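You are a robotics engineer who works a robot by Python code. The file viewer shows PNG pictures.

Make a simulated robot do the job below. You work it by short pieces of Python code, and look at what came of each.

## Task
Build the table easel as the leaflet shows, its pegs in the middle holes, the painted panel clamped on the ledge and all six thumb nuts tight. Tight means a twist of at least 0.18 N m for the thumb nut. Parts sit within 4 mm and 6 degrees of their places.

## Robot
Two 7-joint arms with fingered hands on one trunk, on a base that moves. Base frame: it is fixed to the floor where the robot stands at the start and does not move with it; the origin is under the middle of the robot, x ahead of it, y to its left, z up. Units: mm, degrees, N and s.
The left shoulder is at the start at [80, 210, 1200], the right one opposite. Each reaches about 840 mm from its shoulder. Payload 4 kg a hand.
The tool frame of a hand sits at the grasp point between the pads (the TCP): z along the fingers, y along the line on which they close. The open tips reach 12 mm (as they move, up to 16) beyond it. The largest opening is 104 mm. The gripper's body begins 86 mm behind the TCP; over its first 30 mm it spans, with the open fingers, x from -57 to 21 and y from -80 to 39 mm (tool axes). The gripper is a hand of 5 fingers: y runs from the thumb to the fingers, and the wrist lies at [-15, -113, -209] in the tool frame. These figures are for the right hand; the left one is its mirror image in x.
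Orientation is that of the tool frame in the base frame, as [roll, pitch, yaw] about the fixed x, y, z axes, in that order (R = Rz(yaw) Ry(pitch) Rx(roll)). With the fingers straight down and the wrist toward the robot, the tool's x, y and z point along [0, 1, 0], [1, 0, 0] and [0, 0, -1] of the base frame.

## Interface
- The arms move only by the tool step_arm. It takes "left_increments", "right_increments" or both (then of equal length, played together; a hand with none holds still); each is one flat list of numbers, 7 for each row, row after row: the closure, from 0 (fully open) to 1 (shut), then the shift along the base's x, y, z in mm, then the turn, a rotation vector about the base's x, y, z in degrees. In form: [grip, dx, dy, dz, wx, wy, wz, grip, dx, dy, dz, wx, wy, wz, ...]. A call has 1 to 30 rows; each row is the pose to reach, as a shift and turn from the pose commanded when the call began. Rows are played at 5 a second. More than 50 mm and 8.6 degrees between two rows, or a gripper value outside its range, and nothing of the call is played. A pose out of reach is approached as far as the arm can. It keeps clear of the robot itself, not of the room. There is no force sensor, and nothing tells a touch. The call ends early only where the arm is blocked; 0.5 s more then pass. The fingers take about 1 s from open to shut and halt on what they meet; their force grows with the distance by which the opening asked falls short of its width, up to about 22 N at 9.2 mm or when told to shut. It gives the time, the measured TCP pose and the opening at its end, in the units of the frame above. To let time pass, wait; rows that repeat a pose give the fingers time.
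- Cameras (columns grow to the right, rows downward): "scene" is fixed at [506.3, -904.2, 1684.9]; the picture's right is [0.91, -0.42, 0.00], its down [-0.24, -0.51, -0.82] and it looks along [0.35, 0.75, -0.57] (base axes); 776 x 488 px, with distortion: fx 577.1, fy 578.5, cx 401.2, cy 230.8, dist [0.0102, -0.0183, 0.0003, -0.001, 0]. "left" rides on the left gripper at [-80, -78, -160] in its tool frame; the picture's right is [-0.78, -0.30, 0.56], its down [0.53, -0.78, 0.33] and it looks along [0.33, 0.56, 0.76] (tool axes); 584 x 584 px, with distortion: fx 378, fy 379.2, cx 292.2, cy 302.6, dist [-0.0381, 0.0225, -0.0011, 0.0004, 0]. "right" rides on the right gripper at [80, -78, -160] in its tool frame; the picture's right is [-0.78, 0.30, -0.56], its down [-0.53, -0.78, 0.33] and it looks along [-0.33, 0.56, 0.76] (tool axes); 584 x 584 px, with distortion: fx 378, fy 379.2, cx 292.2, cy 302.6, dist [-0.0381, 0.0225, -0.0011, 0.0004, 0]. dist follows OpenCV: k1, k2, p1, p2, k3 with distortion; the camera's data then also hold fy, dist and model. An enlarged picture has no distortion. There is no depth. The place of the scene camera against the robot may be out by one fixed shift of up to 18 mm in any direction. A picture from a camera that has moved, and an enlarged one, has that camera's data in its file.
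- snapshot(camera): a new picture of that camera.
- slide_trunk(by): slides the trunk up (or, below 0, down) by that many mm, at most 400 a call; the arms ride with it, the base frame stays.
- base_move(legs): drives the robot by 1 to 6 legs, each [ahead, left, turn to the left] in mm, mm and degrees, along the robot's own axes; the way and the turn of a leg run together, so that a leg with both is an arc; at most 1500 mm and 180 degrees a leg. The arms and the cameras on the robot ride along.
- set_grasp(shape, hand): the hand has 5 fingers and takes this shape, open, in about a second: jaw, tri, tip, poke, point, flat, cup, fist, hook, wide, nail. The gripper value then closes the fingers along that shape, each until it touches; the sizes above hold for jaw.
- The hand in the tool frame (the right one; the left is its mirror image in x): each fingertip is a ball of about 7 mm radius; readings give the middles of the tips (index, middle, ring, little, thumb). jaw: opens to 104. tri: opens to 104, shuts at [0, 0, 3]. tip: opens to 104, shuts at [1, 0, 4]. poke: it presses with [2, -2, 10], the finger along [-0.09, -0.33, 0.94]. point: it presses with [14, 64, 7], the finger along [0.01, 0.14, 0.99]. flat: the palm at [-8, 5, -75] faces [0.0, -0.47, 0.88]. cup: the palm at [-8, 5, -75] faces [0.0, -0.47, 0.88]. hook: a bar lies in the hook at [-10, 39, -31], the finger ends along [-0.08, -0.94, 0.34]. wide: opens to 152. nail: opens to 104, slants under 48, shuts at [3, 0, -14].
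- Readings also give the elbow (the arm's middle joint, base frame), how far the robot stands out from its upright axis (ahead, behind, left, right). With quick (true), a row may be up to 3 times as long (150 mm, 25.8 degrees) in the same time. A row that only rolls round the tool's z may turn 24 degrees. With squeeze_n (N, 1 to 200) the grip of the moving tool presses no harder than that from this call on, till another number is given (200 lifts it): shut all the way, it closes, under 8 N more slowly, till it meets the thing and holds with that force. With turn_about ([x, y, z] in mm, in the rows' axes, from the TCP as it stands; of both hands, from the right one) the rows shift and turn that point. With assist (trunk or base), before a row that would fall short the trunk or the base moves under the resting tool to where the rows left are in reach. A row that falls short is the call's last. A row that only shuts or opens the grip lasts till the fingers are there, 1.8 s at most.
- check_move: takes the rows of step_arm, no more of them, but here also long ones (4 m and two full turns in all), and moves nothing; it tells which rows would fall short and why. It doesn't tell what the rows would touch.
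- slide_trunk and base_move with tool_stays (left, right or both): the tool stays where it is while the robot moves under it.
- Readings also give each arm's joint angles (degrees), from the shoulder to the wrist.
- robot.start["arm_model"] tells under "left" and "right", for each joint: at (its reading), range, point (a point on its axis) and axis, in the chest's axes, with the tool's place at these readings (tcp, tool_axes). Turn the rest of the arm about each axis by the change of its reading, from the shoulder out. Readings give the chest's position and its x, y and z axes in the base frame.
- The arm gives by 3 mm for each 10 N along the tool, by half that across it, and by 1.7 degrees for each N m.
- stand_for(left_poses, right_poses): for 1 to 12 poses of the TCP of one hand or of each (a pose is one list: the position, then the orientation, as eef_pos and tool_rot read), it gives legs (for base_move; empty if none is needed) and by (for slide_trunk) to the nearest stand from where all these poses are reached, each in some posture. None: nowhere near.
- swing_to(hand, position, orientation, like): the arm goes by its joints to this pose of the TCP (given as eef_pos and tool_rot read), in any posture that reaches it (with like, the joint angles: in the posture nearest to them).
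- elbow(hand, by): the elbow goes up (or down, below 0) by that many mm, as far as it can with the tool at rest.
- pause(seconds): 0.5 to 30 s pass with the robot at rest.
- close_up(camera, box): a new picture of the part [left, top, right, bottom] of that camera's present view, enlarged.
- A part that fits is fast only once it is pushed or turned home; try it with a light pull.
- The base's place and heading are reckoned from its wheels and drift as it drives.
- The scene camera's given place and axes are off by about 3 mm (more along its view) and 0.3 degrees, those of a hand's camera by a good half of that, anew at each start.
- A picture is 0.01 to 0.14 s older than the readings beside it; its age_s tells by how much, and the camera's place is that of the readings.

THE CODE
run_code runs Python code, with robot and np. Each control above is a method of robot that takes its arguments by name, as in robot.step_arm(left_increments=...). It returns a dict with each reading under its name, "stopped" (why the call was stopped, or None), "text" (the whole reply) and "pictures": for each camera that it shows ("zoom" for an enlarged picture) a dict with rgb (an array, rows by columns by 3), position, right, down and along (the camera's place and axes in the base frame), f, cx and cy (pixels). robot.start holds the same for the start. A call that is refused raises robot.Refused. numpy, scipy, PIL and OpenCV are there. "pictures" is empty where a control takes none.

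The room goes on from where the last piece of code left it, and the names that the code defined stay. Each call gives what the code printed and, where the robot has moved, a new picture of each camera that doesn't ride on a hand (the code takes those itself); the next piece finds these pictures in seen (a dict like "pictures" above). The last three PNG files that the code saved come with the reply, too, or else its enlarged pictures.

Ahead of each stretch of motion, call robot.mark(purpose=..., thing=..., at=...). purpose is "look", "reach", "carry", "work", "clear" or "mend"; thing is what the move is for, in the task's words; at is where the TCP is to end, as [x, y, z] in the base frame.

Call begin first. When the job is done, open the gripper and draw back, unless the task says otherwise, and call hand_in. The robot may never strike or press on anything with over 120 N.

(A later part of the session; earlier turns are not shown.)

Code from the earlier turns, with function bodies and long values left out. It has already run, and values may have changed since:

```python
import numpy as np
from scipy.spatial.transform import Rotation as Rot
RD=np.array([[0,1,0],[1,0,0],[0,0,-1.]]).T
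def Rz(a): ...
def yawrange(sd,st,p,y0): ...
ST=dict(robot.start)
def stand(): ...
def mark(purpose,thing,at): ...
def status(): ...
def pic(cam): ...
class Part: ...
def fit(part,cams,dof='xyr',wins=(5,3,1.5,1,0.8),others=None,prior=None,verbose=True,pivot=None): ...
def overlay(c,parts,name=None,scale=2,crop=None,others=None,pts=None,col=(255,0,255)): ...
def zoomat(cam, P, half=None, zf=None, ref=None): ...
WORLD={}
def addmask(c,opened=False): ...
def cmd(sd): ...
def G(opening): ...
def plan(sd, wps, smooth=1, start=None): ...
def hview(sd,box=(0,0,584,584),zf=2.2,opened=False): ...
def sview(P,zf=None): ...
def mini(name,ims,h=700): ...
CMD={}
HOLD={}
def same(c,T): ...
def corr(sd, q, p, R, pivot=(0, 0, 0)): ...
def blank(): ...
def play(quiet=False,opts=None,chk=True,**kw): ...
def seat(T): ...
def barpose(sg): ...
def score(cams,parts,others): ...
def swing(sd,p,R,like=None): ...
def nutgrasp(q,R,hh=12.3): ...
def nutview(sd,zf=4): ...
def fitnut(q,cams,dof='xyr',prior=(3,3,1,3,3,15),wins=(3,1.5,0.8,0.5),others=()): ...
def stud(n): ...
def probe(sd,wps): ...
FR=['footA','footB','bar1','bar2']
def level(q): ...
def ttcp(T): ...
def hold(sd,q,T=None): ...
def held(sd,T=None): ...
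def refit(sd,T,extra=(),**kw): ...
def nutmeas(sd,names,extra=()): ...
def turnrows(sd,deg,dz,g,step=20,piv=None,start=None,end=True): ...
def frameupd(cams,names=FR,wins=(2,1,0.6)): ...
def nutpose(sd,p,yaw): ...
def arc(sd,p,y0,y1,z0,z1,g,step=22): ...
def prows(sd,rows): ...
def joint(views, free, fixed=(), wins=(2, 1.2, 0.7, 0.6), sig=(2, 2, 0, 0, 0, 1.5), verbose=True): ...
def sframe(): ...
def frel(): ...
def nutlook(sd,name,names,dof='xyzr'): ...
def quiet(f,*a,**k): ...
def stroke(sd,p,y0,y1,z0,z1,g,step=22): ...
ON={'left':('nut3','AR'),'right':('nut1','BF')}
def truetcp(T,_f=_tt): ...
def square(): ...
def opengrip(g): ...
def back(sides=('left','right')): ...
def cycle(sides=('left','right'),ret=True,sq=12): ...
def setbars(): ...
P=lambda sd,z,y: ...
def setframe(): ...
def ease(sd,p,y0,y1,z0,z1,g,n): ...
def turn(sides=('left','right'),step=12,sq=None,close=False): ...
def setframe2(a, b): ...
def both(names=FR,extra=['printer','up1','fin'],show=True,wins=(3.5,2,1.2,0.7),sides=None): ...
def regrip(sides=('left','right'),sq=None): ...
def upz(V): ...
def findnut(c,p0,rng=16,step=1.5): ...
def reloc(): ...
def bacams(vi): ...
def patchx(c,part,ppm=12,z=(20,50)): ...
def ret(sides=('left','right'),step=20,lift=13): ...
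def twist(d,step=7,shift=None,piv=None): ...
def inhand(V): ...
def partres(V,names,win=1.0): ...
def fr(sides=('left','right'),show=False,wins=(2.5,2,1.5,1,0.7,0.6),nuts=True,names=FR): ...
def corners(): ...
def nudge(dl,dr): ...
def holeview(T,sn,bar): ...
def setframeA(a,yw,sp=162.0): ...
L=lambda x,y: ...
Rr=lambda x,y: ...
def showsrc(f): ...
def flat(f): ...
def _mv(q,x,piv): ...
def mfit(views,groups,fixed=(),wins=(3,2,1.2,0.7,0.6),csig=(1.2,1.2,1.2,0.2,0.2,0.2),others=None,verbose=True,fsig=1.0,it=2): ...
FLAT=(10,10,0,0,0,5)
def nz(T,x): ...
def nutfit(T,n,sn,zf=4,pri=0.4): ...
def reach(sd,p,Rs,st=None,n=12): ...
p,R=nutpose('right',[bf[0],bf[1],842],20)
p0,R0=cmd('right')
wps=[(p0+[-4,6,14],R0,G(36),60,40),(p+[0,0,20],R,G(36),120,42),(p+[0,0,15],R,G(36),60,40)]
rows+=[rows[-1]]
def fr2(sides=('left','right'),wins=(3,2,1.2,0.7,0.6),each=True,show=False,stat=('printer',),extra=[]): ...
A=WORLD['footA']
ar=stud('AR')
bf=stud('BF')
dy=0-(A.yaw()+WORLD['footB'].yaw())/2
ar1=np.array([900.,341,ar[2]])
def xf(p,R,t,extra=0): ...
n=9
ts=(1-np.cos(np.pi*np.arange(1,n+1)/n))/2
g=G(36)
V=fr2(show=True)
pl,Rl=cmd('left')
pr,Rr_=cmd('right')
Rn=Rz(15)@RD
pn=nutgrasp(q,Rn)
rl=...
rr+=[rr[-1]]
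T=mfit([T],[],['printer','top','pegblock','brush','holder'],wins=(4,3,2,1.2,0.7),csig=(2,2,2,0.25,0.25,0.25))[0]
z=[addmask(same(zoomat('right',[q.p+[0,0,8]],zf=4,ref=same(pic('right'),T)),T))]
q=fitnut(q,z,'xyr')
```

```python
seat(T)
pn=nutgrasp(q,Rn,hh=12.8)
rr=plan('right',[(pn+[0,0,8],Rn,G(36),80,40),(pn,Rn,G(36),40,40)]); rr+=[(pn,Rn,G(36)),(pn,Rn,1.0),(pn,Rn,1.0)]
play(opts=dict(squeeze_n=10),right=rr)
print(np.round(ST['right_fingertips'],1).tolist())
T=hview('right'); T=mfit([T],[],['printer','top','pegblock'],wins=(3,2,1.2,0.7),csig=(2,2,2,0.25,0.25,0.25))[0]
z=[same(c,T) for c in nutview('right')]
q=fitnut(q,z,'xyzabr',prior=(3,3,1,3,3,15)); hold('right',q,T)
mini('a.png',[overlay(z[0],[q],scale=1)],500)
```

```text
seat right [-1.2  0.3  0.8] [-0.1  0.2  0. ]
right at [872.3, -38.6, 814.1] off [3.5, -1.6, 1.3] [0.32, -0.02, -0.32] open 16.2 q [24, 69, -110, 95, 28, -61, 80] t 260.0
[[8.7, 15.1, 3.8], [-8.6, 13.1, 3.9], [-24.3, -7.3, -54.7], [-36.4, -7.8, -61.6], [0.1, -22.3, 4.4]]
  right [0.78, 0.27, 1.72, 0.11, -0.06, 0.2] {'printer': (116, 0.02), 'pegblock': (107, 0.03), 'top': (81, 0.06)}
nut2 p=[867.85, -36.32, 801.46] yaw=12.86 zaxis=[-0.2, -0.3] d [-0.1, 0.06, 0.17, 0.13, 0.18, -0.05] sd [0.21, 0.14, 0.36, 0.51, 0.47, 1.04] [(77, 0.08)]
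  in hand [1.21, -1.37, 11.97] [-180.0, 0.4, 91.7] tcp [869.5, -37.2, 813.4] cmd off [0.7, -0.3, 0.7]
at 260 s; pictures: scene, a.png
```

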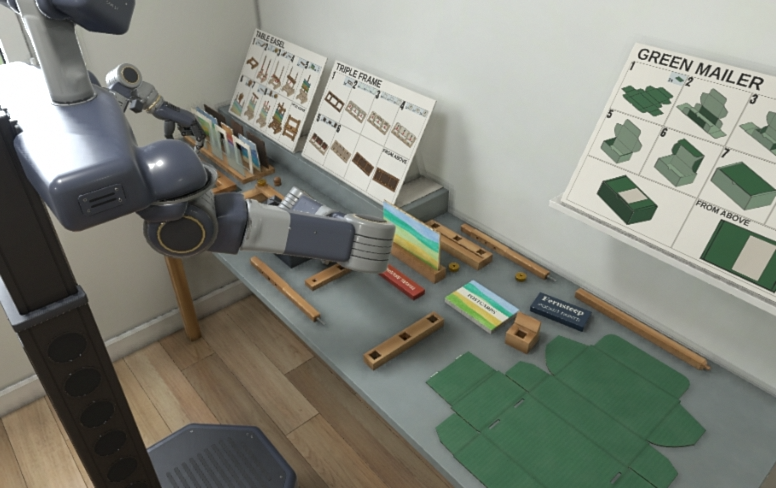

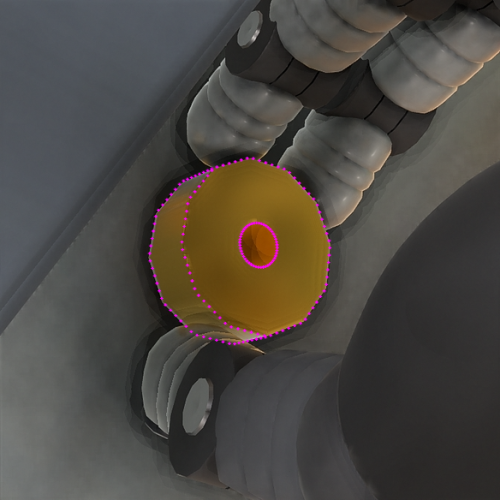

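```python
seat(T)
Vl=fr2(sides=('left',),each=False)
def nut_tool(sd,P,yaw):
    n,k,pr,Rr=HOLD[sd]; R=Rz(yaw)@RD; return np.array(P,float)-R@pr,R
af=stud('AF'); ph,Rh=nut_tool('right',af+[0,0,7],60); p0,R0=cmd('right')
rr=plan('right',[(p0+[0,0,20],R0,1.0,70,40),(p0+[-3,-2,95],R0,1.0,160,40),(np.array([810,130,925.]),Rz(35)@RD,1.0,200,40),(ph+[0,-10,25],Rh,1.0,200,40),(ph,Rh,1.0,70,40)]); rr+=[rr[-1]]
mark('carry','thumb nut',ph-[0,0,17])
play(right=rr)
def meas_nut(sd,name,sides=None,extra=()):
    V=[hview(s) for s in (sides or (sd,))]; SS=sframe()
    V=mfit(V+[SS],[(FR+list(extra),FLAT)],[],wins=(4,3,2,1.2,0.7,0.6),csig=(2,2,2,0.25,0.25,0.25),verbose=False)[:-1]
    T=[v for v in V if v[0]['cam']==sd][0]
    z=[same(c,T) for c in nutview(sd)]; q=held(sd,T)
    q=fitnut(q,z,'xyzabr',prior=(3,3,1,3,3,15)); hold(sd,q,T)
    return V,T,z,q
V,T,z,q=meas_nut('right','nut2',('left','right'))
af=stud('AF'); print('stud',af.round(2),'nut',q.p.round(2),'d',(q.p-af).round(2))
mini('a.png',[overlay(z[0],[q]+[WORLD[k] for k in FR],scale=1),overlay(same(pic('left'),V[0]),[q]+[WORLD[k] for k in FR],scale=1)],600); status()
```

```text
seat right [ 0.7 -0.3  0.7] [ 0.2  0.1 -0.4]
frame ([-1.02, -161.72, 0.0], [0.0, 0.0, -0.24]) bars -0.72 -0.95 A -0.27
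  corners  AR -0.45 (0.3,0.9) BR -0.21 (0.5,-0.5) AF -0.68 (-0.7,0.5) BF -0.45 (0.2,-0.3)
  A [825.4 342.2] cam [[-1.1, -1.1, -0.4, -0.0, 0.0, -0.1]]
right at [753.5, 341.5, 871.7] off [0.6, -1.6, -2.1] [0.57, -0.21, 0.08] open 15.4 q [-41, 76, -90, 45, 59, -47, 36] t 264.4
nut2 p=[750.87, 344.02, 858.95] yaw=83.71 zaxis=[-0.9, 1.2] d [0.2, 0.03, -0.3, -0.26, -0.58, 0.75] sd [0.27, 0.08, 0.39, 0.54, 0.44, 0.93] [(72, 0.06)]
  in hand [0.74, -0.42, 12.71] [179.1, -1.7, 66.3] tcp [751.7, 343.9, 871.7] cmd off [-1.3, 0.8, -2.1]
stud [751.5 342.8 854.8] nut [750.9 344.  859. ] d [-0.6  1.2  4.2]
left [760.6 478.9 950.2] rot [ -0.1  -0.1 -25. ] open 33.8 tri q [90, 49, -43, 87, 70, -100, -51] elb [459.0, 394.0, 993.0]
right [753.5 341.5 871.7] rot [ 0.4 -0.5 60.1] open 15.4 tri q [-41, 76, -90, 45, 59, -47, 36] elb [706.0, -63.0, 1129.0]
stand [ 393.2  -32.1    0.1 1200.7] t 264.4
at 264 s; pictures: scene, z.png, a.png
```

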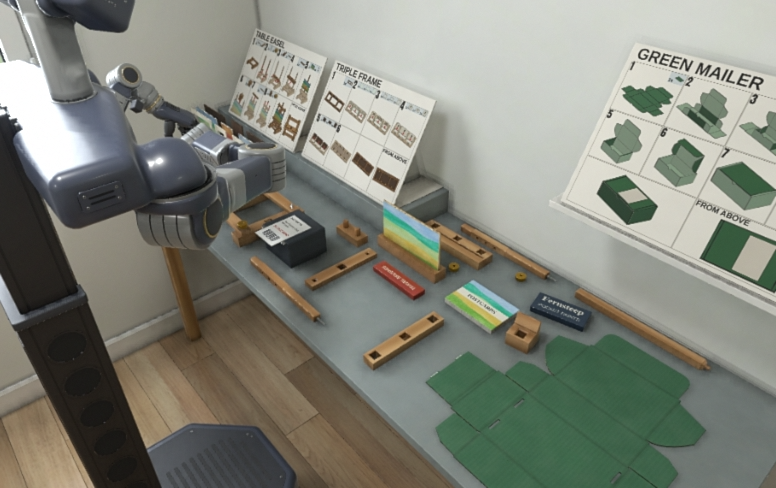

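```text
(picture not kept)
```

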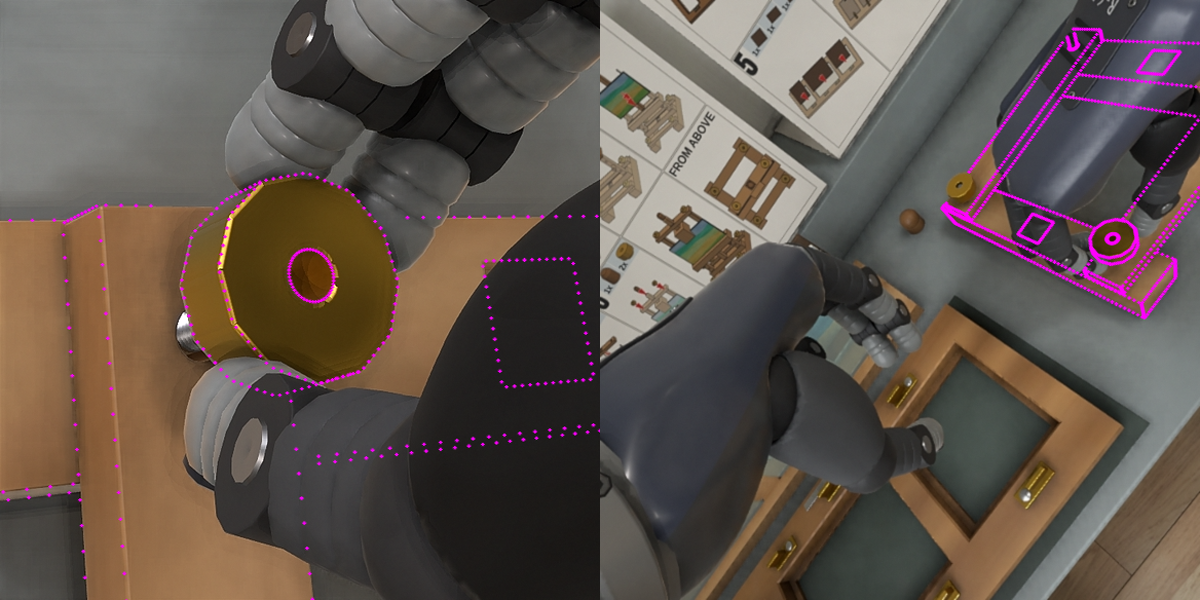

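```python
zl=[same(zoomat('left',[q.p+[0,0,8]],zf=6,ref=same(pic('left'),V[0])),V[0])]
q2=fit(q,z+zl,'xyzabr',(1,0.6,0.5),[],(3,3,2,3,3,15),True,pivot=[0,0,10]); print(q2.p-af)
hold('right',q2,T); seat(T)
p,R=corr('right',q2,af+[0,0,3],level(q2))
rr=[(p,R,1.0),(p,R,1.0),(p-[0,0,3],R,1.0),(p-[0,0,6],R,1.0),(p-[0,0,9.5],R,1.0),(p-[0,0,12],R,1.0),(p-[0,0,12],R,1.0)]
play(right=rr)
V,T,z,q=meas_nut('right','nut2',('left','right'))
af=stud('AF'); print('stud',af.round(2),'nut',q.p.round(2),'d',(q.p-af).round(2))
mini('a.png',[overlay(z[0],[q]+[WORLD[k] for k in FR],scale=1)],600)
```

```text
nut2 p=[750.66, 343.92, 859.29] yaw=84.24 zaxis=[-1.3, 1.3] d [-0.26, -0.1, 0.34, -0.06, -0.35, 0.53] sd [0.04, 0.03, 0.08, 0.35, 0.28, 0.6] [(74, 0.05), (75, 0.05)]
[-0.8  1.1  4.5]
  in hand [0.86, -0.61, 12.37] [178.8, -1.7, 65.8] tcp [751.7, 343.9, 871.7] cmd off [-1.3, 0.8, -2.1]
seat right [-1.3  0.8 -2.1] [ 0.5 -0.2  0. ]
right at [756.4, 339.6, 861.7] off [3.6, -2.9, 3.6] [-0.04, 0.03, 0.05] open 15.4 q [-40, 74, -89, 44, 59, -45, 35] t 266.0
nut2 p=[755.24, 341.31, 853.35] yaw=85.13 zaxis=[-13.3, -0.9] d [-0.26, -0.07, 0.42, 0.18, -0.26, 0.11] sd [0.28, 0.1, 0.42, 0.94, 0.67, 1.15] [(44, 0.07)]
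  in hand [0.2, -0.89, 9.42] [165.7, 0.5, 64.8] tcp [756.0, 341.7, 862.8] cmd off [3.3, -0.8, 4.6]
stud [751.6 342.9 854.8] nut [755.2 341.3 853.4] d [ 3.7 -1.6 -1.4]
at 266 s; pictures: scene, a.png
```

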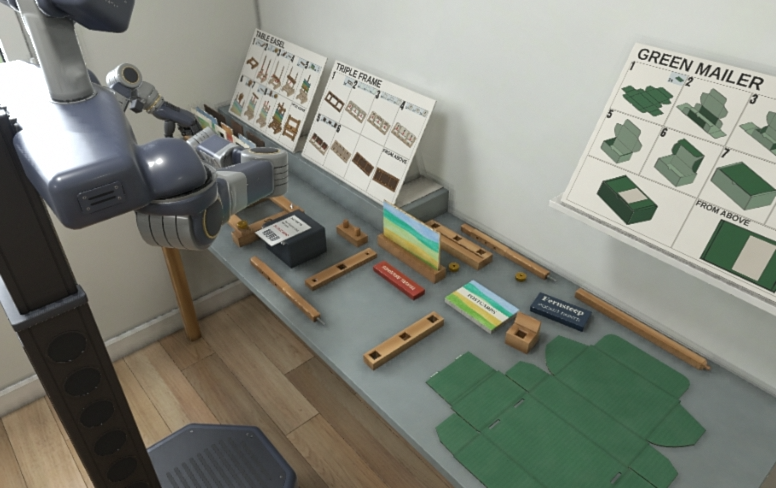

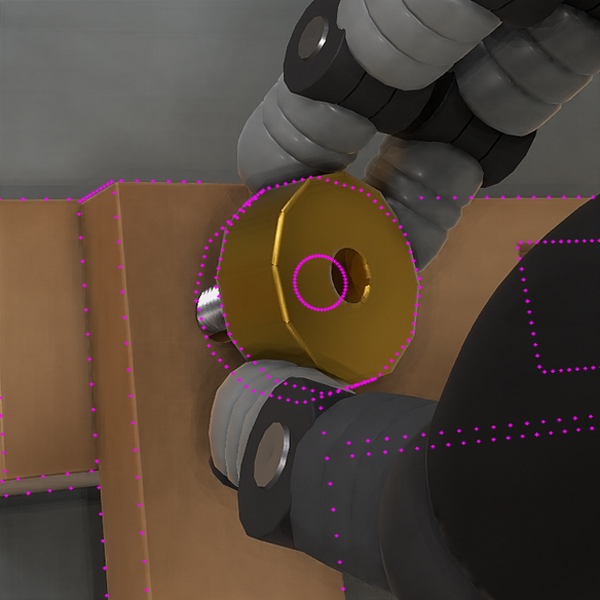

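```python
def nutfit6(q,cams,tilts=(0,12,24),others=()):
    best_=None
    starts=[np.zeros(3)]+[t*np.array([np.cos(a),np.sin(a),0]) for t in tilts if t for a in np.arange(6)*np.pi/3]
    for w in starts:
        for a in(0,15):
            b=q.copy(); c=b.w([0,0,8]); b.R=Rot.from_rotvec(np.radians(w)).as_matrix()@b.R@Rz(a); b.p=c-b.R@[0,0,8]
            try: b=fit(b,cams,'xyzabr',(2.5,1.5,1,0.6),list(others),(3,3,3,12,12,15),False,pivot=[0,0,8])
            except Exception: continue
            s_=score(cams,[b],list(others))
            if best_ is None or s_>best_[0]: best_=(s_,b)
    print('nut score',round(best_[0])); return fit(best_[1],cams,'xyzabr',(0.6,0.5),list(others),(3,3,3,12,12,15),True,pivot=[0,0,8])
zl=[same(zoomat('left',[q.p+[0,0,8]],zf=6,ref=same(pic('left'),V[0])),V[0])]
q=nutfit6(q,z+zl); hold('right',q,T); print('d',(q.p-af).round(2),'stud tip in nut frame',((af-q.p)@q.R).round(2))
mini('a.png',[overlay(z[0],[q],scale=1,pts=[af]),overlay(zl[0],[q],scale=1,pts=[af])],700)
print(np.round(ST['right_fingertips'],1).tolist())
```

```text
nut score 132
nut2 p=[753.3, 342.4, 853.28] yaw=85.33 zaxis=[13.3, -2.5] d [0.03, -0.01, 0.0, -0.12, -0.13, -0.33] sd [0.05, 0.04, 0.07, 0.36, 0.23, 0.72] [(76, 0.08), (77, 0.07)]
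  in hand [2.43, -0.91, 9.55] [-167.4, -0.2, 64.6] tcp [756.0, 341.7, 862.8] cmd off [3.3, -0.8, 4.6]
d [ 1.7 -0.5 -1.5] stud tip in nut frame [0.4 2.1 1. ]
[[8.9, 14.2, 4.3], [-8.8, 12.8, 4.0], [-24.4, -4.2, -65.4], [-37.3, -5.0, -70.0], [-2.3, -17.9, 2.6]]
at 266 s; pictures: a.png
```

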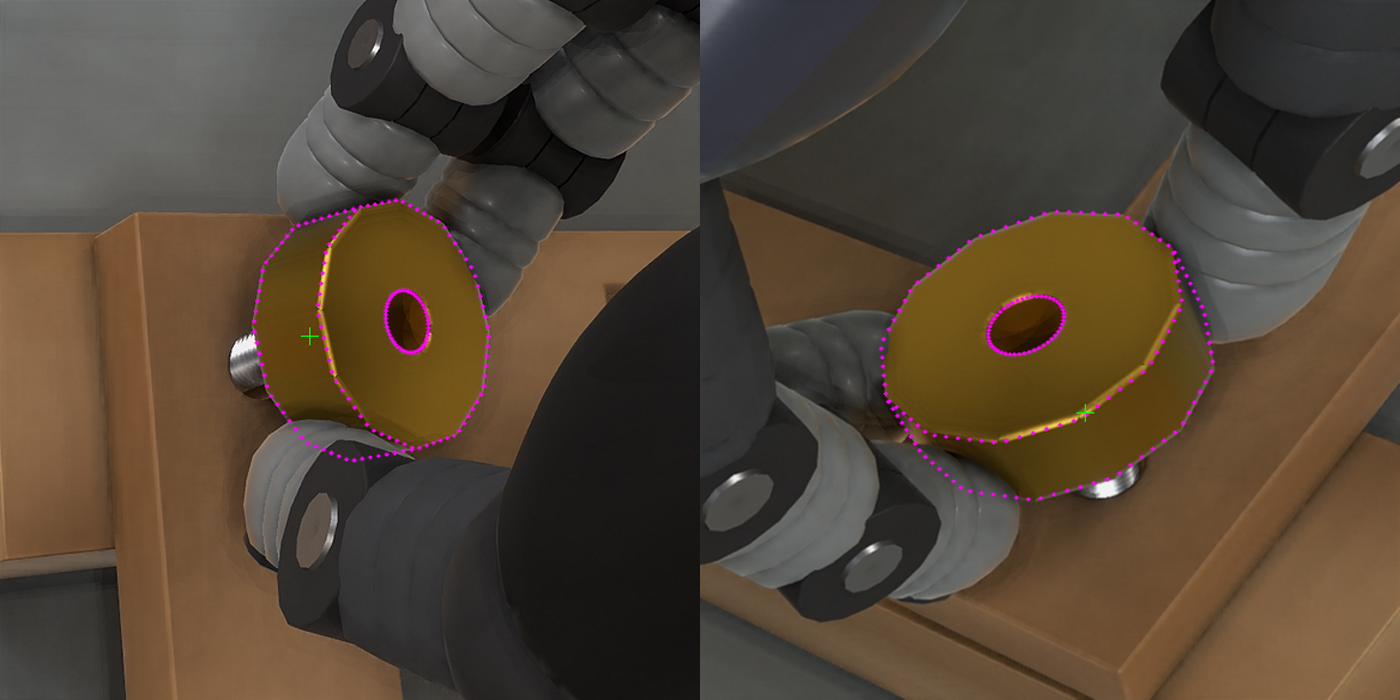

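```python
# the arm is deflected by the contact: keep the commanded belief, only half-seat it
pc,Rc_=cmd('right'); n_,k_,pr_,Rr_=HOLD['right']
qn=Part('nut2','nut',pc+[1.3,-0.4,1.5]+Rc_@pr_,R=Rc_@Rr_)
p,R=corr('right',qn,af+[0,0,3.5],level(qn))
rr=plan('right',[(pc+[0,0,9],Rc_,1.0,40,30),(p+[0,0,1],R,1.0,40,22),(p,R,1.0,20,20)]); rr+=[rr[-1]]*2
mark('mend','thumb nut',p)
play(right=rr)
def meas2(sd,name,sn,other='left',tilts=(0,)):
    sides=(other,sd) if other else (sd,)
    V=[hview(s) for s in sides]; SS=sframe()
    V=mfit(V+[SS],[(FR,FLAT)],[],wins=(4,3,2,1.2,0.7,0.6),csig=(2,2,2,0.25,0.25,0.25),verbose=False)[:-1]
    T=V[-1]; q=held(sd,T); z=[same(c,T) for c in nutview(sd)]
    if other: z+=[same(zoomat(other,[q.p+[0,0,8]],zf=6,ref=same(pic(other),V[0])),V[0])]
    q=nutfit6(q,z,tilts); hold(sd,q,T); s=stud(sn); print('stud',s.round(2),'d',(q.p-s).round(2))
    mini('a.png',[overlay(c,[q],scale=1,pts=[s]) for c in z],450)
    return V,T,q,s
V,T,q,af=meas2('right','nut2','AF',tilts=(0,8))
```

```text
right at [754.6, 341.8, 867.0] off [3.5, -1.2, 0.6] [-0.04, -0.01, 0.02] open 14.4 q [-43, 77, -98, 49, 45, -50, 49] t 267.7
nut score 121
nut2 p=[752.11, 342.33, 855.85] yaw=111.13 zaxis=[-4.4, 0.0] d [0.07, 0.04, -0.08, 0.26, -0.17, 1.1] sd [0.05, 0.04, 0.06, 0.36, 0.3, 0.74] [(75, 0.09), (67, 0.07)]
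  in hand [3.07, -1.18, 11.11] [-172.6, 3.8, 39.3] tcp [752.8, 342.0, 867.4] cmd off [1.8, -1.0, 1.0]
stud [751.3 342.8 854.8] d [ 0.8 -0.4  1.1]
at 268 s; pictures: scene, a.png
```

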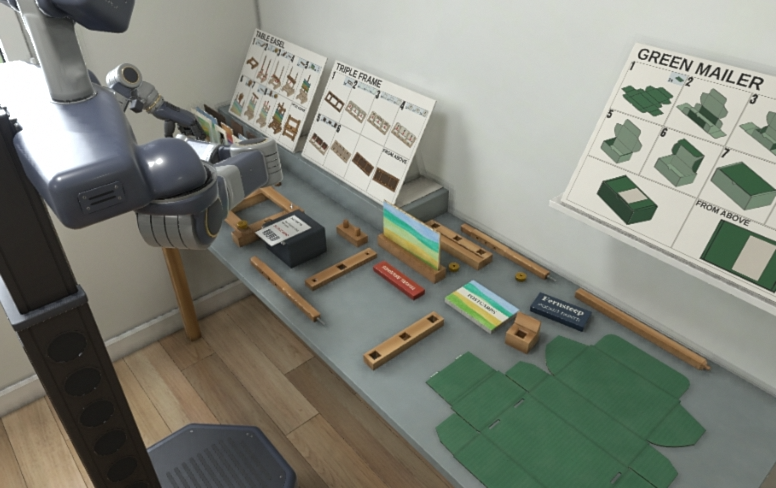

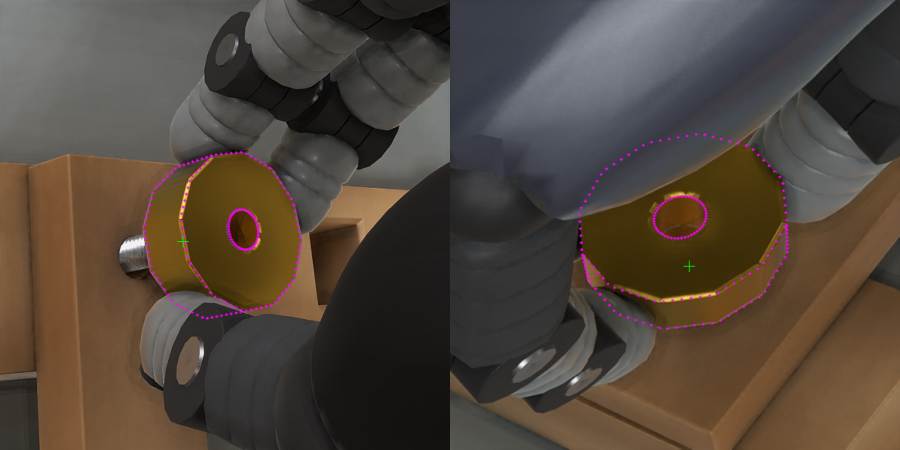

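```python
seat(T)
p,R=corr('right',q,af+[0,0,1.2],level(q))
p0,R0=cmd('right')
rr=plan('right',[(p,R,1.0,20,12)]); rr+=[rr[-1]]*2
play(right=rr)
V,T,q,af=meas2('right','nut2','AF')
```

```text
seat right [ 1.8 -1.   1. ] [-0.1 -0.1  0. ]
right at [754.5, 342.4, 867.9] off [1.6, 0.0, 0.4] [-0.31, -0.16, 0.1] open 14.3 q [-43, 77, -95, 46, 50, -49, 44] t 269.0
nut score 129
nut2 p=[751.99, 343.74, 856.42] yaw=111.97 zaxis=[-2.0, 0.7] d [0.06, -0.02, -0.03, -0.08, -1.43, 0.19] sd [0.04, 0.03, 0.06, 0.32, 0.27, 0.64] [(75, 0.07), (82, 0.05)]
  in hand [2.88, -1.22, 10.94] [-174.2, 2.9, 38.4] tcp [753.5, 343.6, 867.7] cmd off [0.5, 1.2, 0.2]
stud [751.4 342.7 854.8] d [0.6 1.  1.6]
at 269 s; pictures: scene, a.png
```

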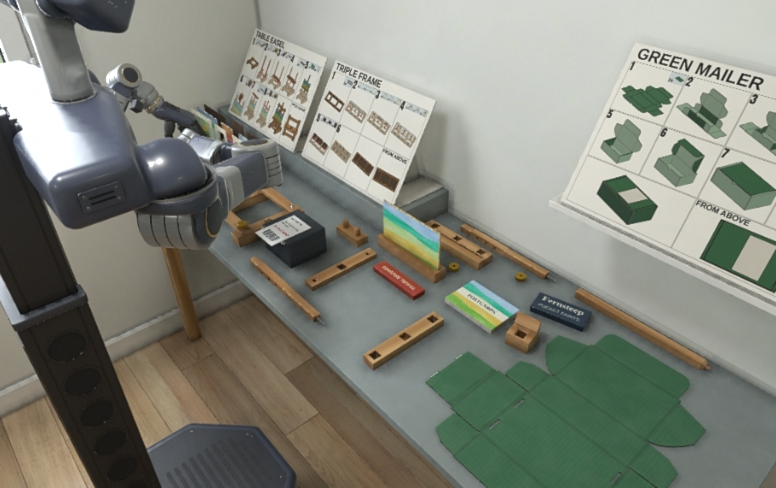

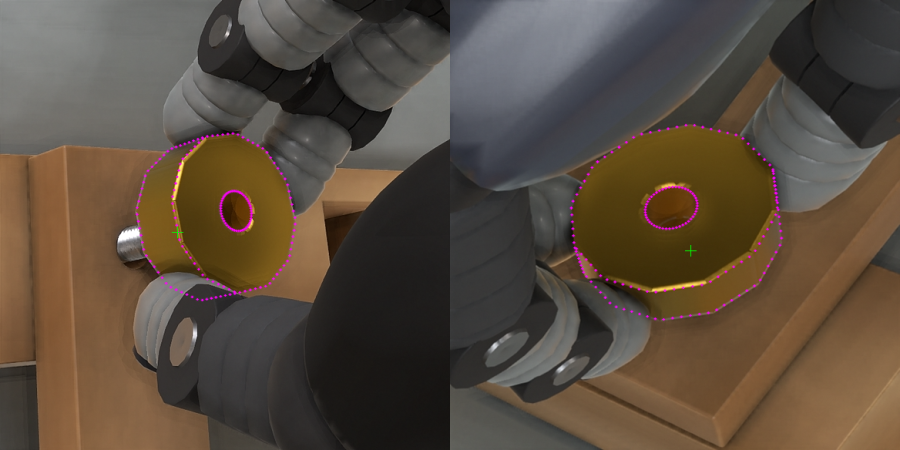

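```python
p0,R0=cmd('right'); pt,Rt=ttcp(T)
def halfseat(T,k=0.5):
    sd=T[0]['cam']; p,R=CMD[sd]; pm,Rm=truetcp(T)
    CMD[sd]=(p+k*(pm-p),Rot.from_rotvec(k*Rot.from_matrix(Rm@R.T).as_rotvec()).as_matrix()@R)
halfseat(T,0.6)
qn=held('right'); D=level(qn)@qn.R.T
p,R=corr('right',qn,af+[0,0,0.5],level(qn))
rr=[(p,R,1.0),(p-[0,0,1.5],R,1.0)]+[(p+[0.8*np.cos(a),0.8*np.sin(a),-2.2-0.2*i],R,1.0) for i,a in enumerate(np.arange(5)*np.pi*0.4)]+[(p-[0,0,3.8],R,1.0)]*2
mark('carry','thumb nut',p-[0,0,9])
play(right=rr)
V,T,q,af=meas2('right','nut2','AF',tilts=(0,6))
```

```text
right at [755.5, 340.6, 861.1] off [2.2, -1.9, -1.6] [0.21, 0.17, -0.05] open 15.8 q [-42, 76, -94, 46, 51, -47, 42] t 270.9
nut score 133
nut2 p=[752.14, 342.57, 851.18] yaw=113.85 zaxis=[3.0, -2.3] d [0.02, -0.01, -0.04, -0.0, -0.05, 0.17] sd [0.04, 0.03, 0.07, 0.32, 0.25, 0.65] [(75, 0.1), (81, 0.06)]
  in hand [2.75, -1.15, 10.89] [-172.5, 6.2, 36.8] tcp [753.9, 342.3, 862.3] cmd off [0.6, -0.2, -0.4]
stud [751.7 342.8 854.8] d [ 0.5 -0.3 -3.6]
at 271 s; pictures: scene, a.png
```

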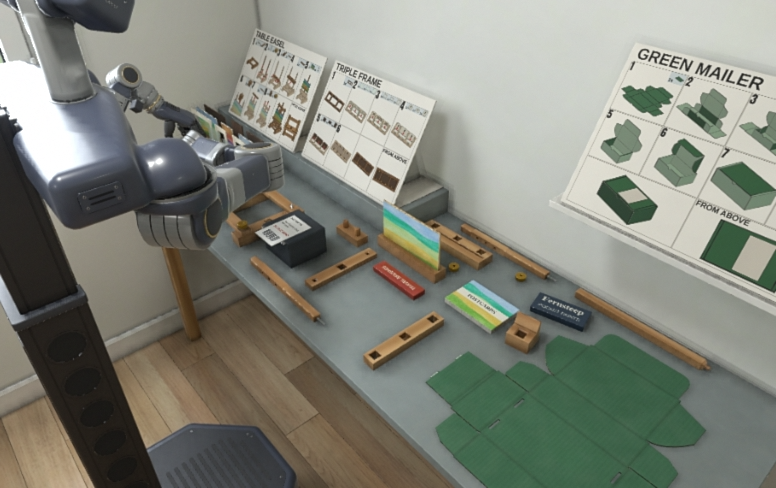

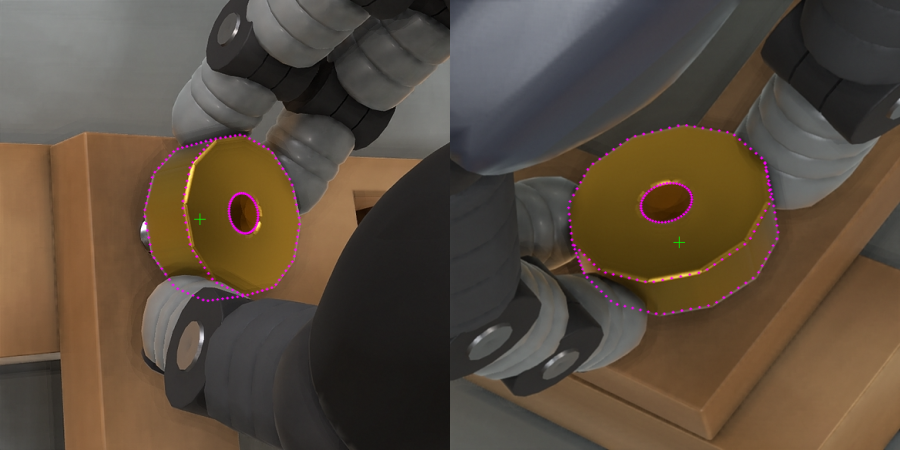

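```python
p0,R0=cmd('right'); d=np.array([-1.0,0.6,0])
rr=[(p0+d*0.7-[0,0,1.5],R0,1.0),(p0+d-[0,0,3.5],R0,1.0),(p0+d-[0,0,5.3],R0,1.0),(p0+d-[0,0,5.3],R0,1.0)]
play(right=rr)
V,T,q,af=meas2('right','nut2','AF',tilts=(0,))
```

```text
right at [754.2, 341.9, 856.7] off [1.9, -1.1, -0.7] [0.24, 0.04, 0.06] open 16.1 q [-42, 75, -94, 45, 51, -47, 42] t 272.0
nut score 126
nut2 p=[751.82, 342.97, 846.24] yaw=113.44 zaxis=[1.1, -0.2] d [-0.0, 0.0, 0.0, -0.05, -0.2, 0.0] sd [0.04, 0.04, 0.07, 0.34, 0.3, 0.67] [(73, 0.07), (81, 0.07)]
  in hand [2.46, -1.4, 10.54] [-173.3, 3.4, 37.0] tcp [753.5, 343.0, 857.0] cmd off [1.2, -0.0, -0.4]
stud [752.1 343.1 854.8] d [-0.2 -0.1 -8.6]
at 272 s; pictures: scene, a.png
```

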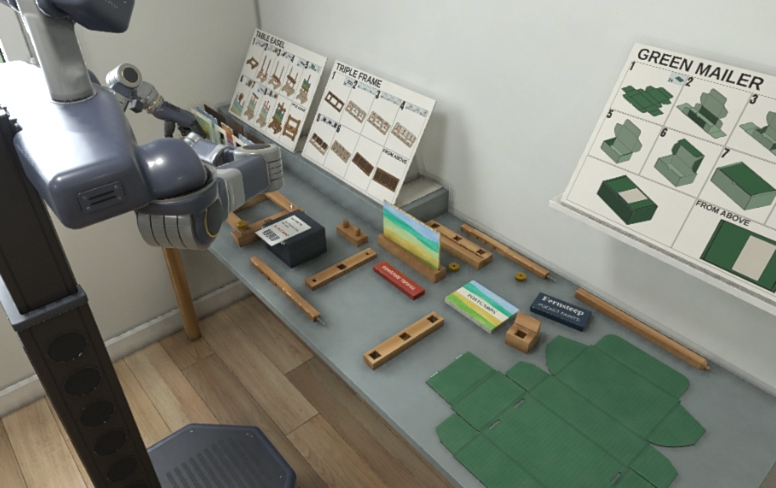

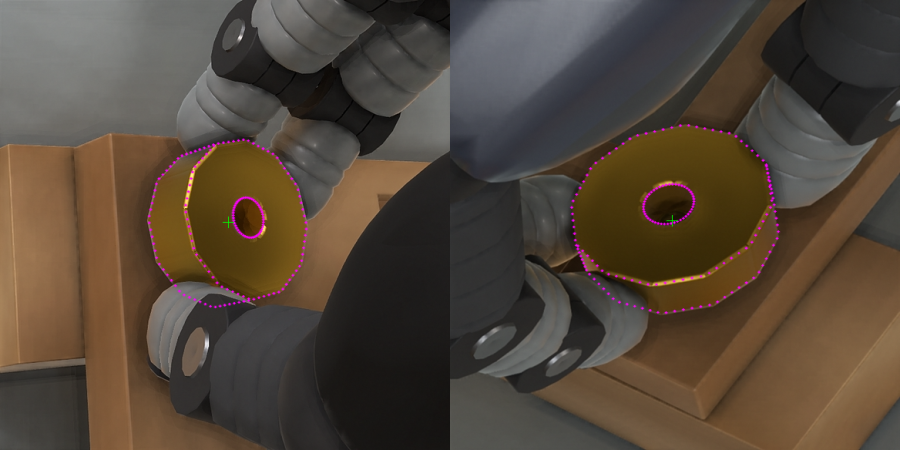

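```python
halfseat(T,0.6); halfseat(V[0],0.6); HOLD.pop('right',None)
pr,Rr_=cmd('right'); q4=WORLD['nut4']; Rn=Rz(46)@RD; pn=nutgrasp(q4,Rn,12.8)
rr=[(pr,Rr_,G(31)),(pr+[0,0,9],Rr_,G(31))]
rr+=plan('right',[(pr+[4,-4,50],Rz(58)@RD,G(36),130,40),(np.array([860,120,945.]),Rz(45)@RD,G(36),220,40),(np.array([1000,-180,985.]),Rn,G(36),220,40),(pn+[-6,-12,150],Rn,G(36),200,40),(pn+[0,-5,70],Rn,G(36),160,40),(pn+[0,0,36],Rn,G(36),110,40)],start=rr[-1]); rr+=[rr[-1]]
print(len(rr)); prows('right',rr)
pl,Rl=nutpose('left',[af[0],af[1],846.2],50)
rl=[(*cmd('left'),G(35))]*7; rl+=plan('left',[(pl+[0,25,50],Rz(30)@RD,G(35),150,40),(pl+[0,0,16],Rl,G(35),100,40)],start=rl[-1]); print(len(rl))
prows('left',plan('left',[(pl+[0,25,50],Rz(30)@RD,G(35),150,40),(pl+[0,0,16],Rl,G(35),100,40)]))
print(yawrange('left',stand(),np.array([752,343,858.]),0),yawrange('right',stand(),np.array([900,181,858.]),50))
blank()
```

```text
26
26 every row is in reach
18
11 left hand would fall short: row 10, 11 (row 10: the arm would meet the other arm; short by 17.0 mm and 8.0 degrees; the last pose is in reach with the trunk moved by -100
[-120, 240] [-30, 110]
at 272 s; pictures: scene, z.png
```

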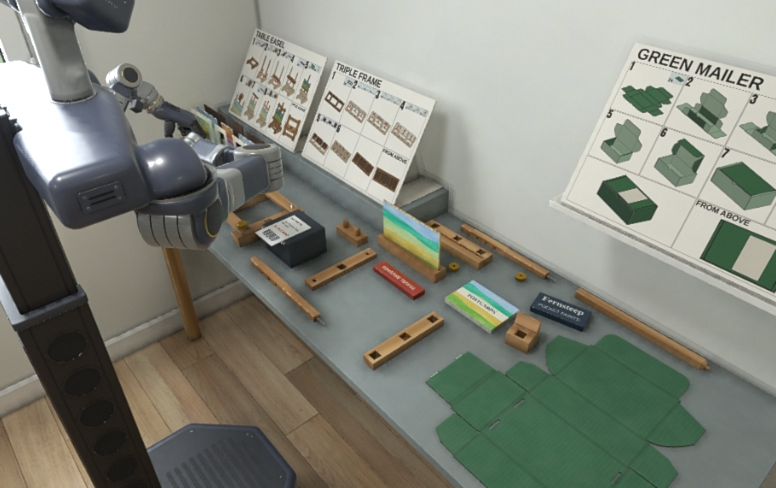

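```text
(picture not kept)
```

```python
pl,Rl=nutpose('left',[af[0],af[1],846.2],55)
rl=[(*cmd('left'),G(35))]*8; rl+=plan('left',[(pl+[0,25,50],Rz(25)@RD,G(35),150,36),(pl+[0,0,16],Rl,G(35),100,36)],start=rl[-1]); print(len(rl))
mark('reach','thumb nut',pn)
play(left=rl,right=rr)
T=hview('right'); T=mfit([T],[],['ledge','holder','up2','panel'],wins=(4,3,2,1.2,0.7),csig=(2,2,2,0.25,0.25,0.25))[0]
z=[addmask(same(zoomat('right',[q4.p+[0,0,8]],zf=4,ref=same(pic('right'),T)),T))]
q4=fitnut(q4,z,'xyr'); WORLD['nut4']=q4
mini('b.png',[overlay(same(pic('right'),T),[q4]+[WORLD[k] for k in('ledge','holder','up2','panel')],scale=1.2),pic('left')['rgb']],700); status()
Vl=fr2(sides=('left',),each=False); nutfit(Vl[0],'nut2','AF')
```

```text
21
left at [755.1, 341.9, 876.4] off [1.3, -2.2, 0.6] [0.02, -0.14, -0.02] open 33.8 q [80, 0, -59, 124, -20, -92, 27] t 278.9
right at [1073.4, -268.1, 847.4] off [1.3, 0.4, -1.4] [0.28, 0.0, -0.02] open 35.3 q [30, 71, -78, 35, 99, -55, -54] t 278.9
  right [-0.16, -0.34, 0.64, 0.05, -0.04, 0.04] {'ledge': (256, 0.04), 'holder': (128, 0.1), 'panel': (205, 0.06), 'up2': (69, 0.15)}
nut4 p=[1070.53, -269.25, 799.95] yaw=3.19 zaxis=[0.0, 0.0] d [-0.04, 0.0, 0.0, 0.0, 0.0, 0.1] sd [0.1, 0.07, 1.88] [(22, 0.16)]
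left [755.1 341.9 876.4] rot [-0.  -0.1 55. ] open 33.8 tri q [80, 0, -59, 124, -20, -92, 27] elb [452.0, 170.0, 898.0]
right [1073.4 -268.1  847.4] rot [ 0.3 -0.1 46. ] open 35.3 tri q [30, 71, -78, 35, 99, -55, -54] elb [707.0, -397.0, 1100.0]
stand [ 393.2  -32.1    0.1 1201.2] t 278.9
frame ([-1.02, -161.72, 0.0], [0.0, 0.0, -0.24]) bars -0.82 -1.06 A -0.38
  corners  AR -0.45 (0.3,0.9) BR -0.21 (0.5,-0.5) AF -0.68 (-0.7,0.6) BF -0.45 (0.2,-0.3)
  A [826.  342.2] cam [[1.0, 1.8, -0.7, -0.2, 0.2, -0.2]]
  left nut2 AF stud [751.8 342.7] d [ 0.3 -0.4] gap 5.04 sc 58 nut-foot 23.4 hand [ 1.1 -2.9 29.7] yaw 55.2 off [ 0.9 -0.1  0.2] open 33.8
at 279 s; pictures: scene, b.png, z.png
```

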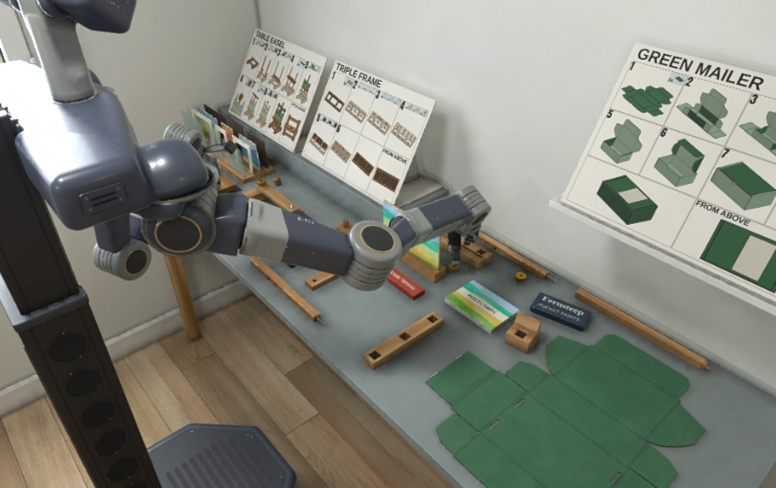

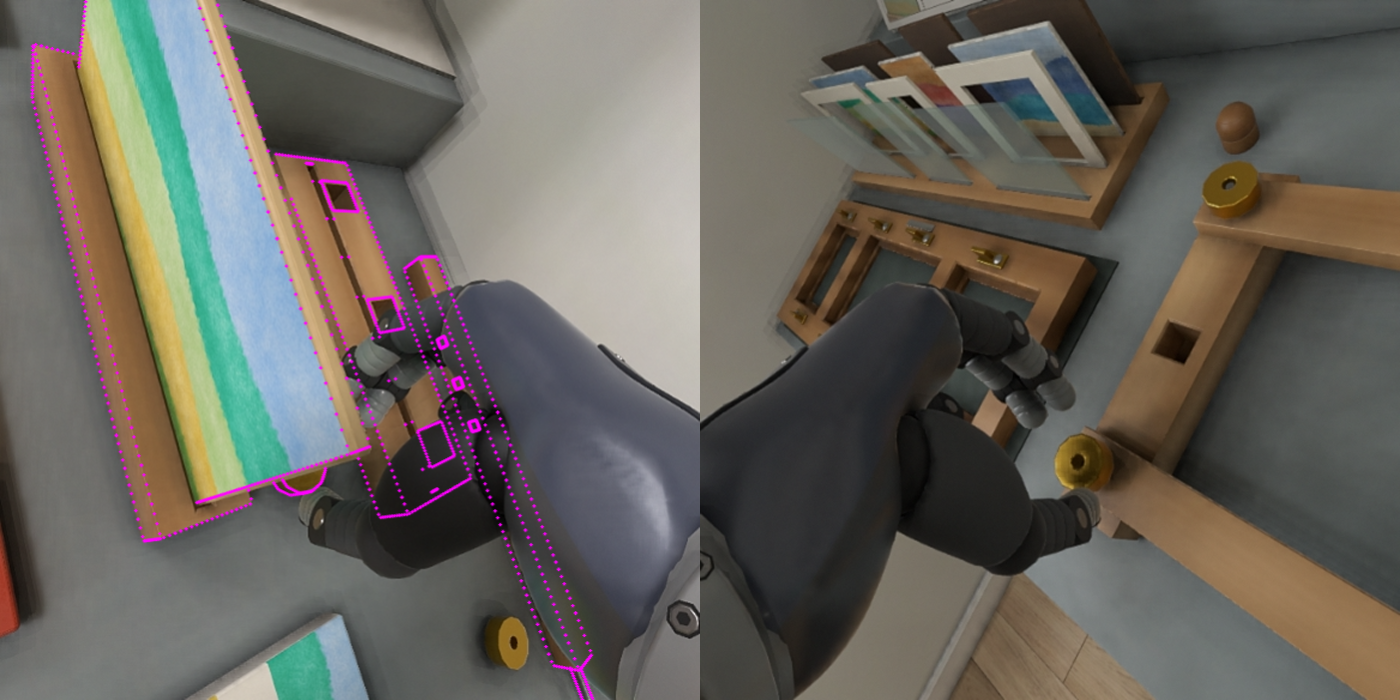

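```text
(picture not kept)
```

```python
c=sview([np.array([1010,-280,930.])],zf=5)
cr=pic('right'); cp=cr['position']; print(cp)
q=WORLD['panel']; print(q.w([0,-99.4,122.5]))
c=c[0] if isinstance(c,list) else c
mini('a.png',[overlay(c,[q],scale=1.4,pts=[cp,cp-[0,0,36],q.w([0,-99.4,122.5])])],700)
```

```text
[ 961.2 -267.  1007.3]
[1016.9 -269.1  932.5]
at 279 s; pictures: a.png
```

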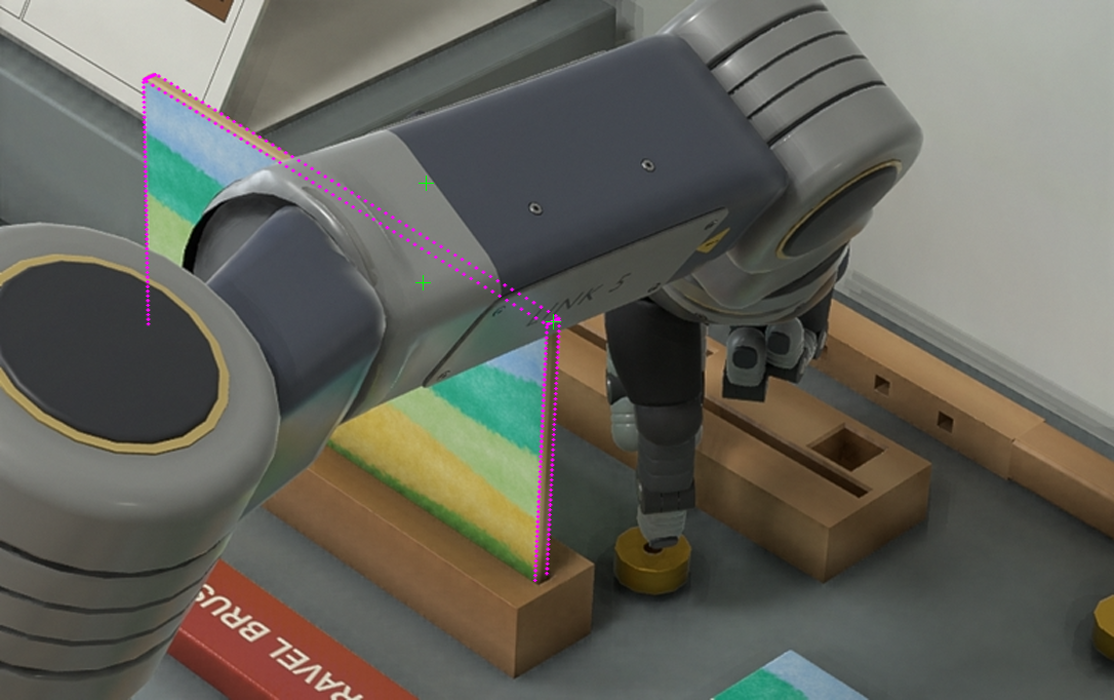

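```python
halfseat(T,0.7); halfseat(Vl[0],0.7)
pn=nutgrasp(q4,Rn,hh=12.6)
rr=plan('right',[(pn+[0,0,8],Rn,G(36),80,40),(pn,Rn,G(36),40,40)]); rr+=[(pn,Rn,G(36)),(pn,Rn,1.0),(pn,Rn,1.0)]
af=stud('AF'); pl,Rl=nutpose('left',[af[0],af[1],845.6],55)
rl=[(pl+[0,0,12],Rl,G(35)),(pl+[0,0,7],Rl,G(35)),(pl+[0,0,2],Rl,G(35))]; rl+=[(pl,Rl,G(35))]*(len(rr)-len(rl)-2)+[(pl,Rl,1.0)]*2
play(opts=dict(squeeze_n=11),right=rr,left=rl)
print(np.round(ST['right_fingertips'],1).tolist(),np.round(ST['left_fingertips'],1).tolist())
T=hview('right'); T=mfit([T],[],['ledge','holder','panel'],wins=(3,2,1.2,0.7),csig=(2,2,2,0.25,0.25,0.25))[0]
z=[same(c,T) for c in nutview('right')]; S4=sview([q4.p+[0,0,8]],zf=6); S4=S4 if isinstance(S4,list) else [S4]
Vl=fr2(sides=('left',),each=False); zl,_=nutfit(Vl[0],'nut2','AF')
mini('a.png',[overlay(z[0],[q4],scale=1),overlay(S4[0],[q4],scale=1),zl['rgb']],488)
```

```text
right at [1073.3, -268.6, 811.8] off [1.7, -0.4, -0.8] [0.21, 0.07, -0.02] open 18.4 q [28, 68, -76, 30, 99, -53, -58] t 281.6
left at [754.3, 341.0, 857.7] off [0.9, -2.7, -1.5] [0.02, -0.14, -0.02] open 18.6 q [80, -6, -57, 123, -22, -86, 25] t 281.6
[[8.7, 14.4, 3.9], [-9.0, 15.4, 3.9], [-24.9, -7.3, -58.4], [-35.2, -6.7, -64.9], [0.7, -17.8, 3.3]] [[-9.4, 14.4, 4.2], [9.5, 14.6, 4.1], [25.2, -7.0, -58.0], [36.1, -8.3, -64.4], [-0.2, -19.4, 2.5]]
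  right [0.51, 1.36, 1.28, -0.09, -0.29, -0.01] {'holder': (121, 0.06), 'panel': (131, 0.05)}
frame ([-1.02, -161.72, 0.0], [0.0, 0.0, -0.24]) bars -0.97 -1.21 A -0.52
  corners  AR -0.45 (0.3,0.9) BR -0.21 (0.5,-0.5) AF -0.68 (-0.7,0.6) BF -0.45 (0.2,-0.3)
  A [826.4 342.5] cam [[0.6, 2.4, 2.1, -0.2, 0.0, -0.2]]
  left nut2 AF stud [752.2 343.1] d [-0.  -0.1] gap 4.85 sc 61 nut-foot 23.3 hand [ 0.6 -1.5 12.6] yaw 55.1 off [ 0.   0.2 -0.5] open 18.6
at 282 s; pictures: scene, z.png, a.png
```

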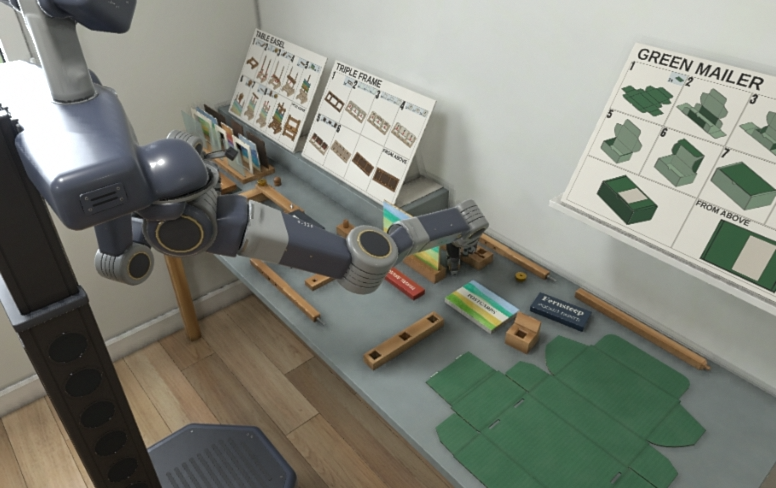

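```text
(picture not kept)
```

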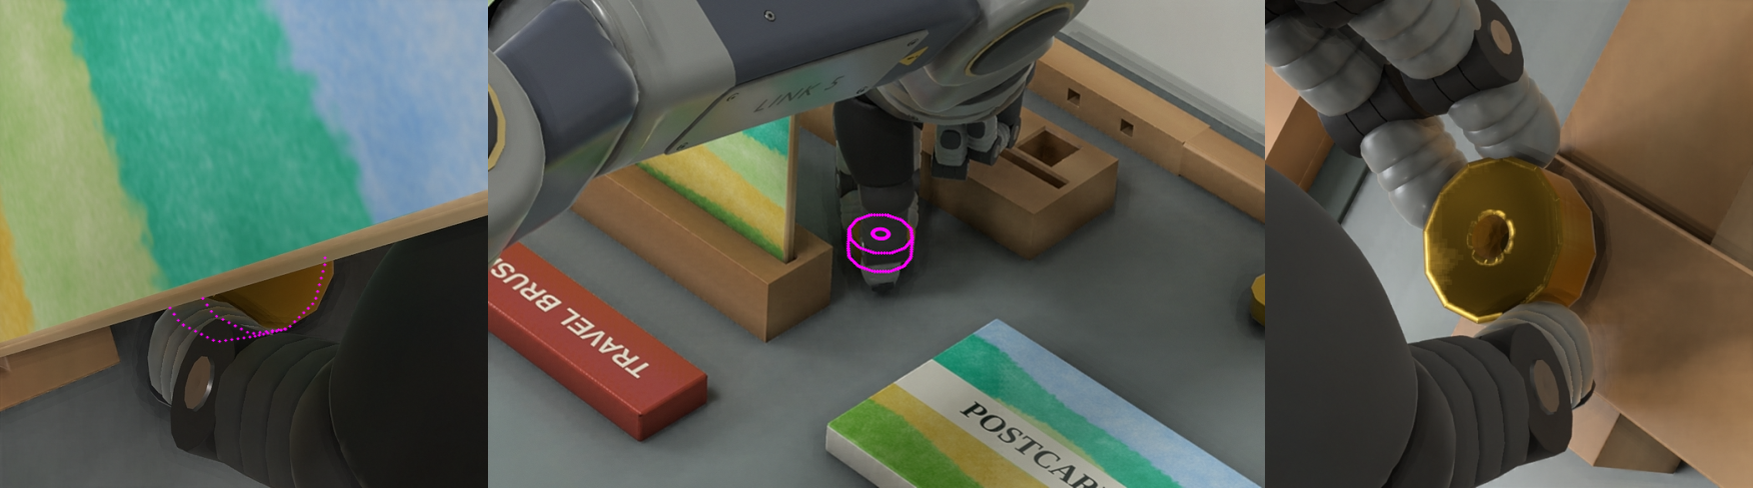

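```python
halfseat(T,0.5); halfseat(Vl[0],0.5)
hold('right',q4,T)
br=stud('BR'); ph,Rh=nut_tool('right',br+[0,0,4],85); p0,R0=cmd('right')
rr=plan('right',[(p0+[0,0,20],R0,1.0,70,40),(p0+[-2,-8,165],R0,1.0,170,40),(np.array([985,-130,985.]),Rz(52)@RD,1.0,200,40),(ph+[3,-40,70],Rz(80)@RD,1.0,200,40),(ph+[0,0,10],Rh,1.0,120,40),(ph,Rh,1.0,40,40)]); rr+=[rr[-1]]*2
af=stud('AF')
rl=[(*nutpose('left',[af[0],af[1],845.4],55),1.0)]*2+ease('left',af,55,-95,845.4,844.9,1.0,17)
print(len(rr),len(rl))
mark('carry','thumb nut',ph-[0,0,13])
play(right=rr,left=rl)
V,T,q,br=meas2('right','nut4','BR')
nutfit(V[0],'nut2','AF'); status()
```

```text
in hand [0.44, -0.89, 12.57] [180.0, -0.2, 132.8] tcp [1071.4, -268.9, 812.5] cmd off [-0.1, -0.4, -0.0]
25 19
right at [899.3, 179.7, 872.0] off [0.8, -0.9, 0.6] [0.11, 0.09, 0.18] open 17.1 q [-12, 73, -83, 46, 94, -51, -36] t 287.7
left at [751.8, 340.5, 857.6] off [0.6, -0.9, -0.9] [0.23, 0.38, -0.12] open 18.3 q [83, 52, -73, 83, 87, -106, -96] t 287.7
nut score 67
nut4 p=[901.6, 180.69, 860.78] yaw=61.47 zaxis=[0.0, 1.5] d [0.03, 0.03, -0.06, 0.03, -0.01, 0.03] sd [0.24, 0.21, 0.44, 0.54, 0.39, 0.93] [(74, 0.06)]
  in hand [-2.22, 0.59, 13.14] [179.2, -1.1, 113.8] tcp [899.4, 180.3, 873.9] cmd off [0.8, -0.3, 2.6]
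stud [897.6 181.4 854.8] d [ 4.  -0.7  6. ]
  left nut2 AF stud [751.5 344.6] d [-0.3  0.3] gap 4.78 sc 60 nut-foot 2.3 hand [-0.4 -2.5 12.4] yaw -95.2 off [ 0.3  1.  -0.1] open 18.3
left [751.8 340.5 857.6] rot [ -0.1   0.5 -95.1] open 18.3 tri q [83, 52, -73, 83, 87, -106, -96] elb [482.0, 414.0, 1008.0]
right [899.3 179.7 872. ] rot [ 0.2 -0.  85.2] open 17.1 tri q [-12, 73, -83, 46, 94, -51, -36] elb [760.0, -199.0, 1107.0]
stand [ 393.2  -32.1    0.1 1198.9] t 287.7
at 288 s; pictures: scene, a.png
```

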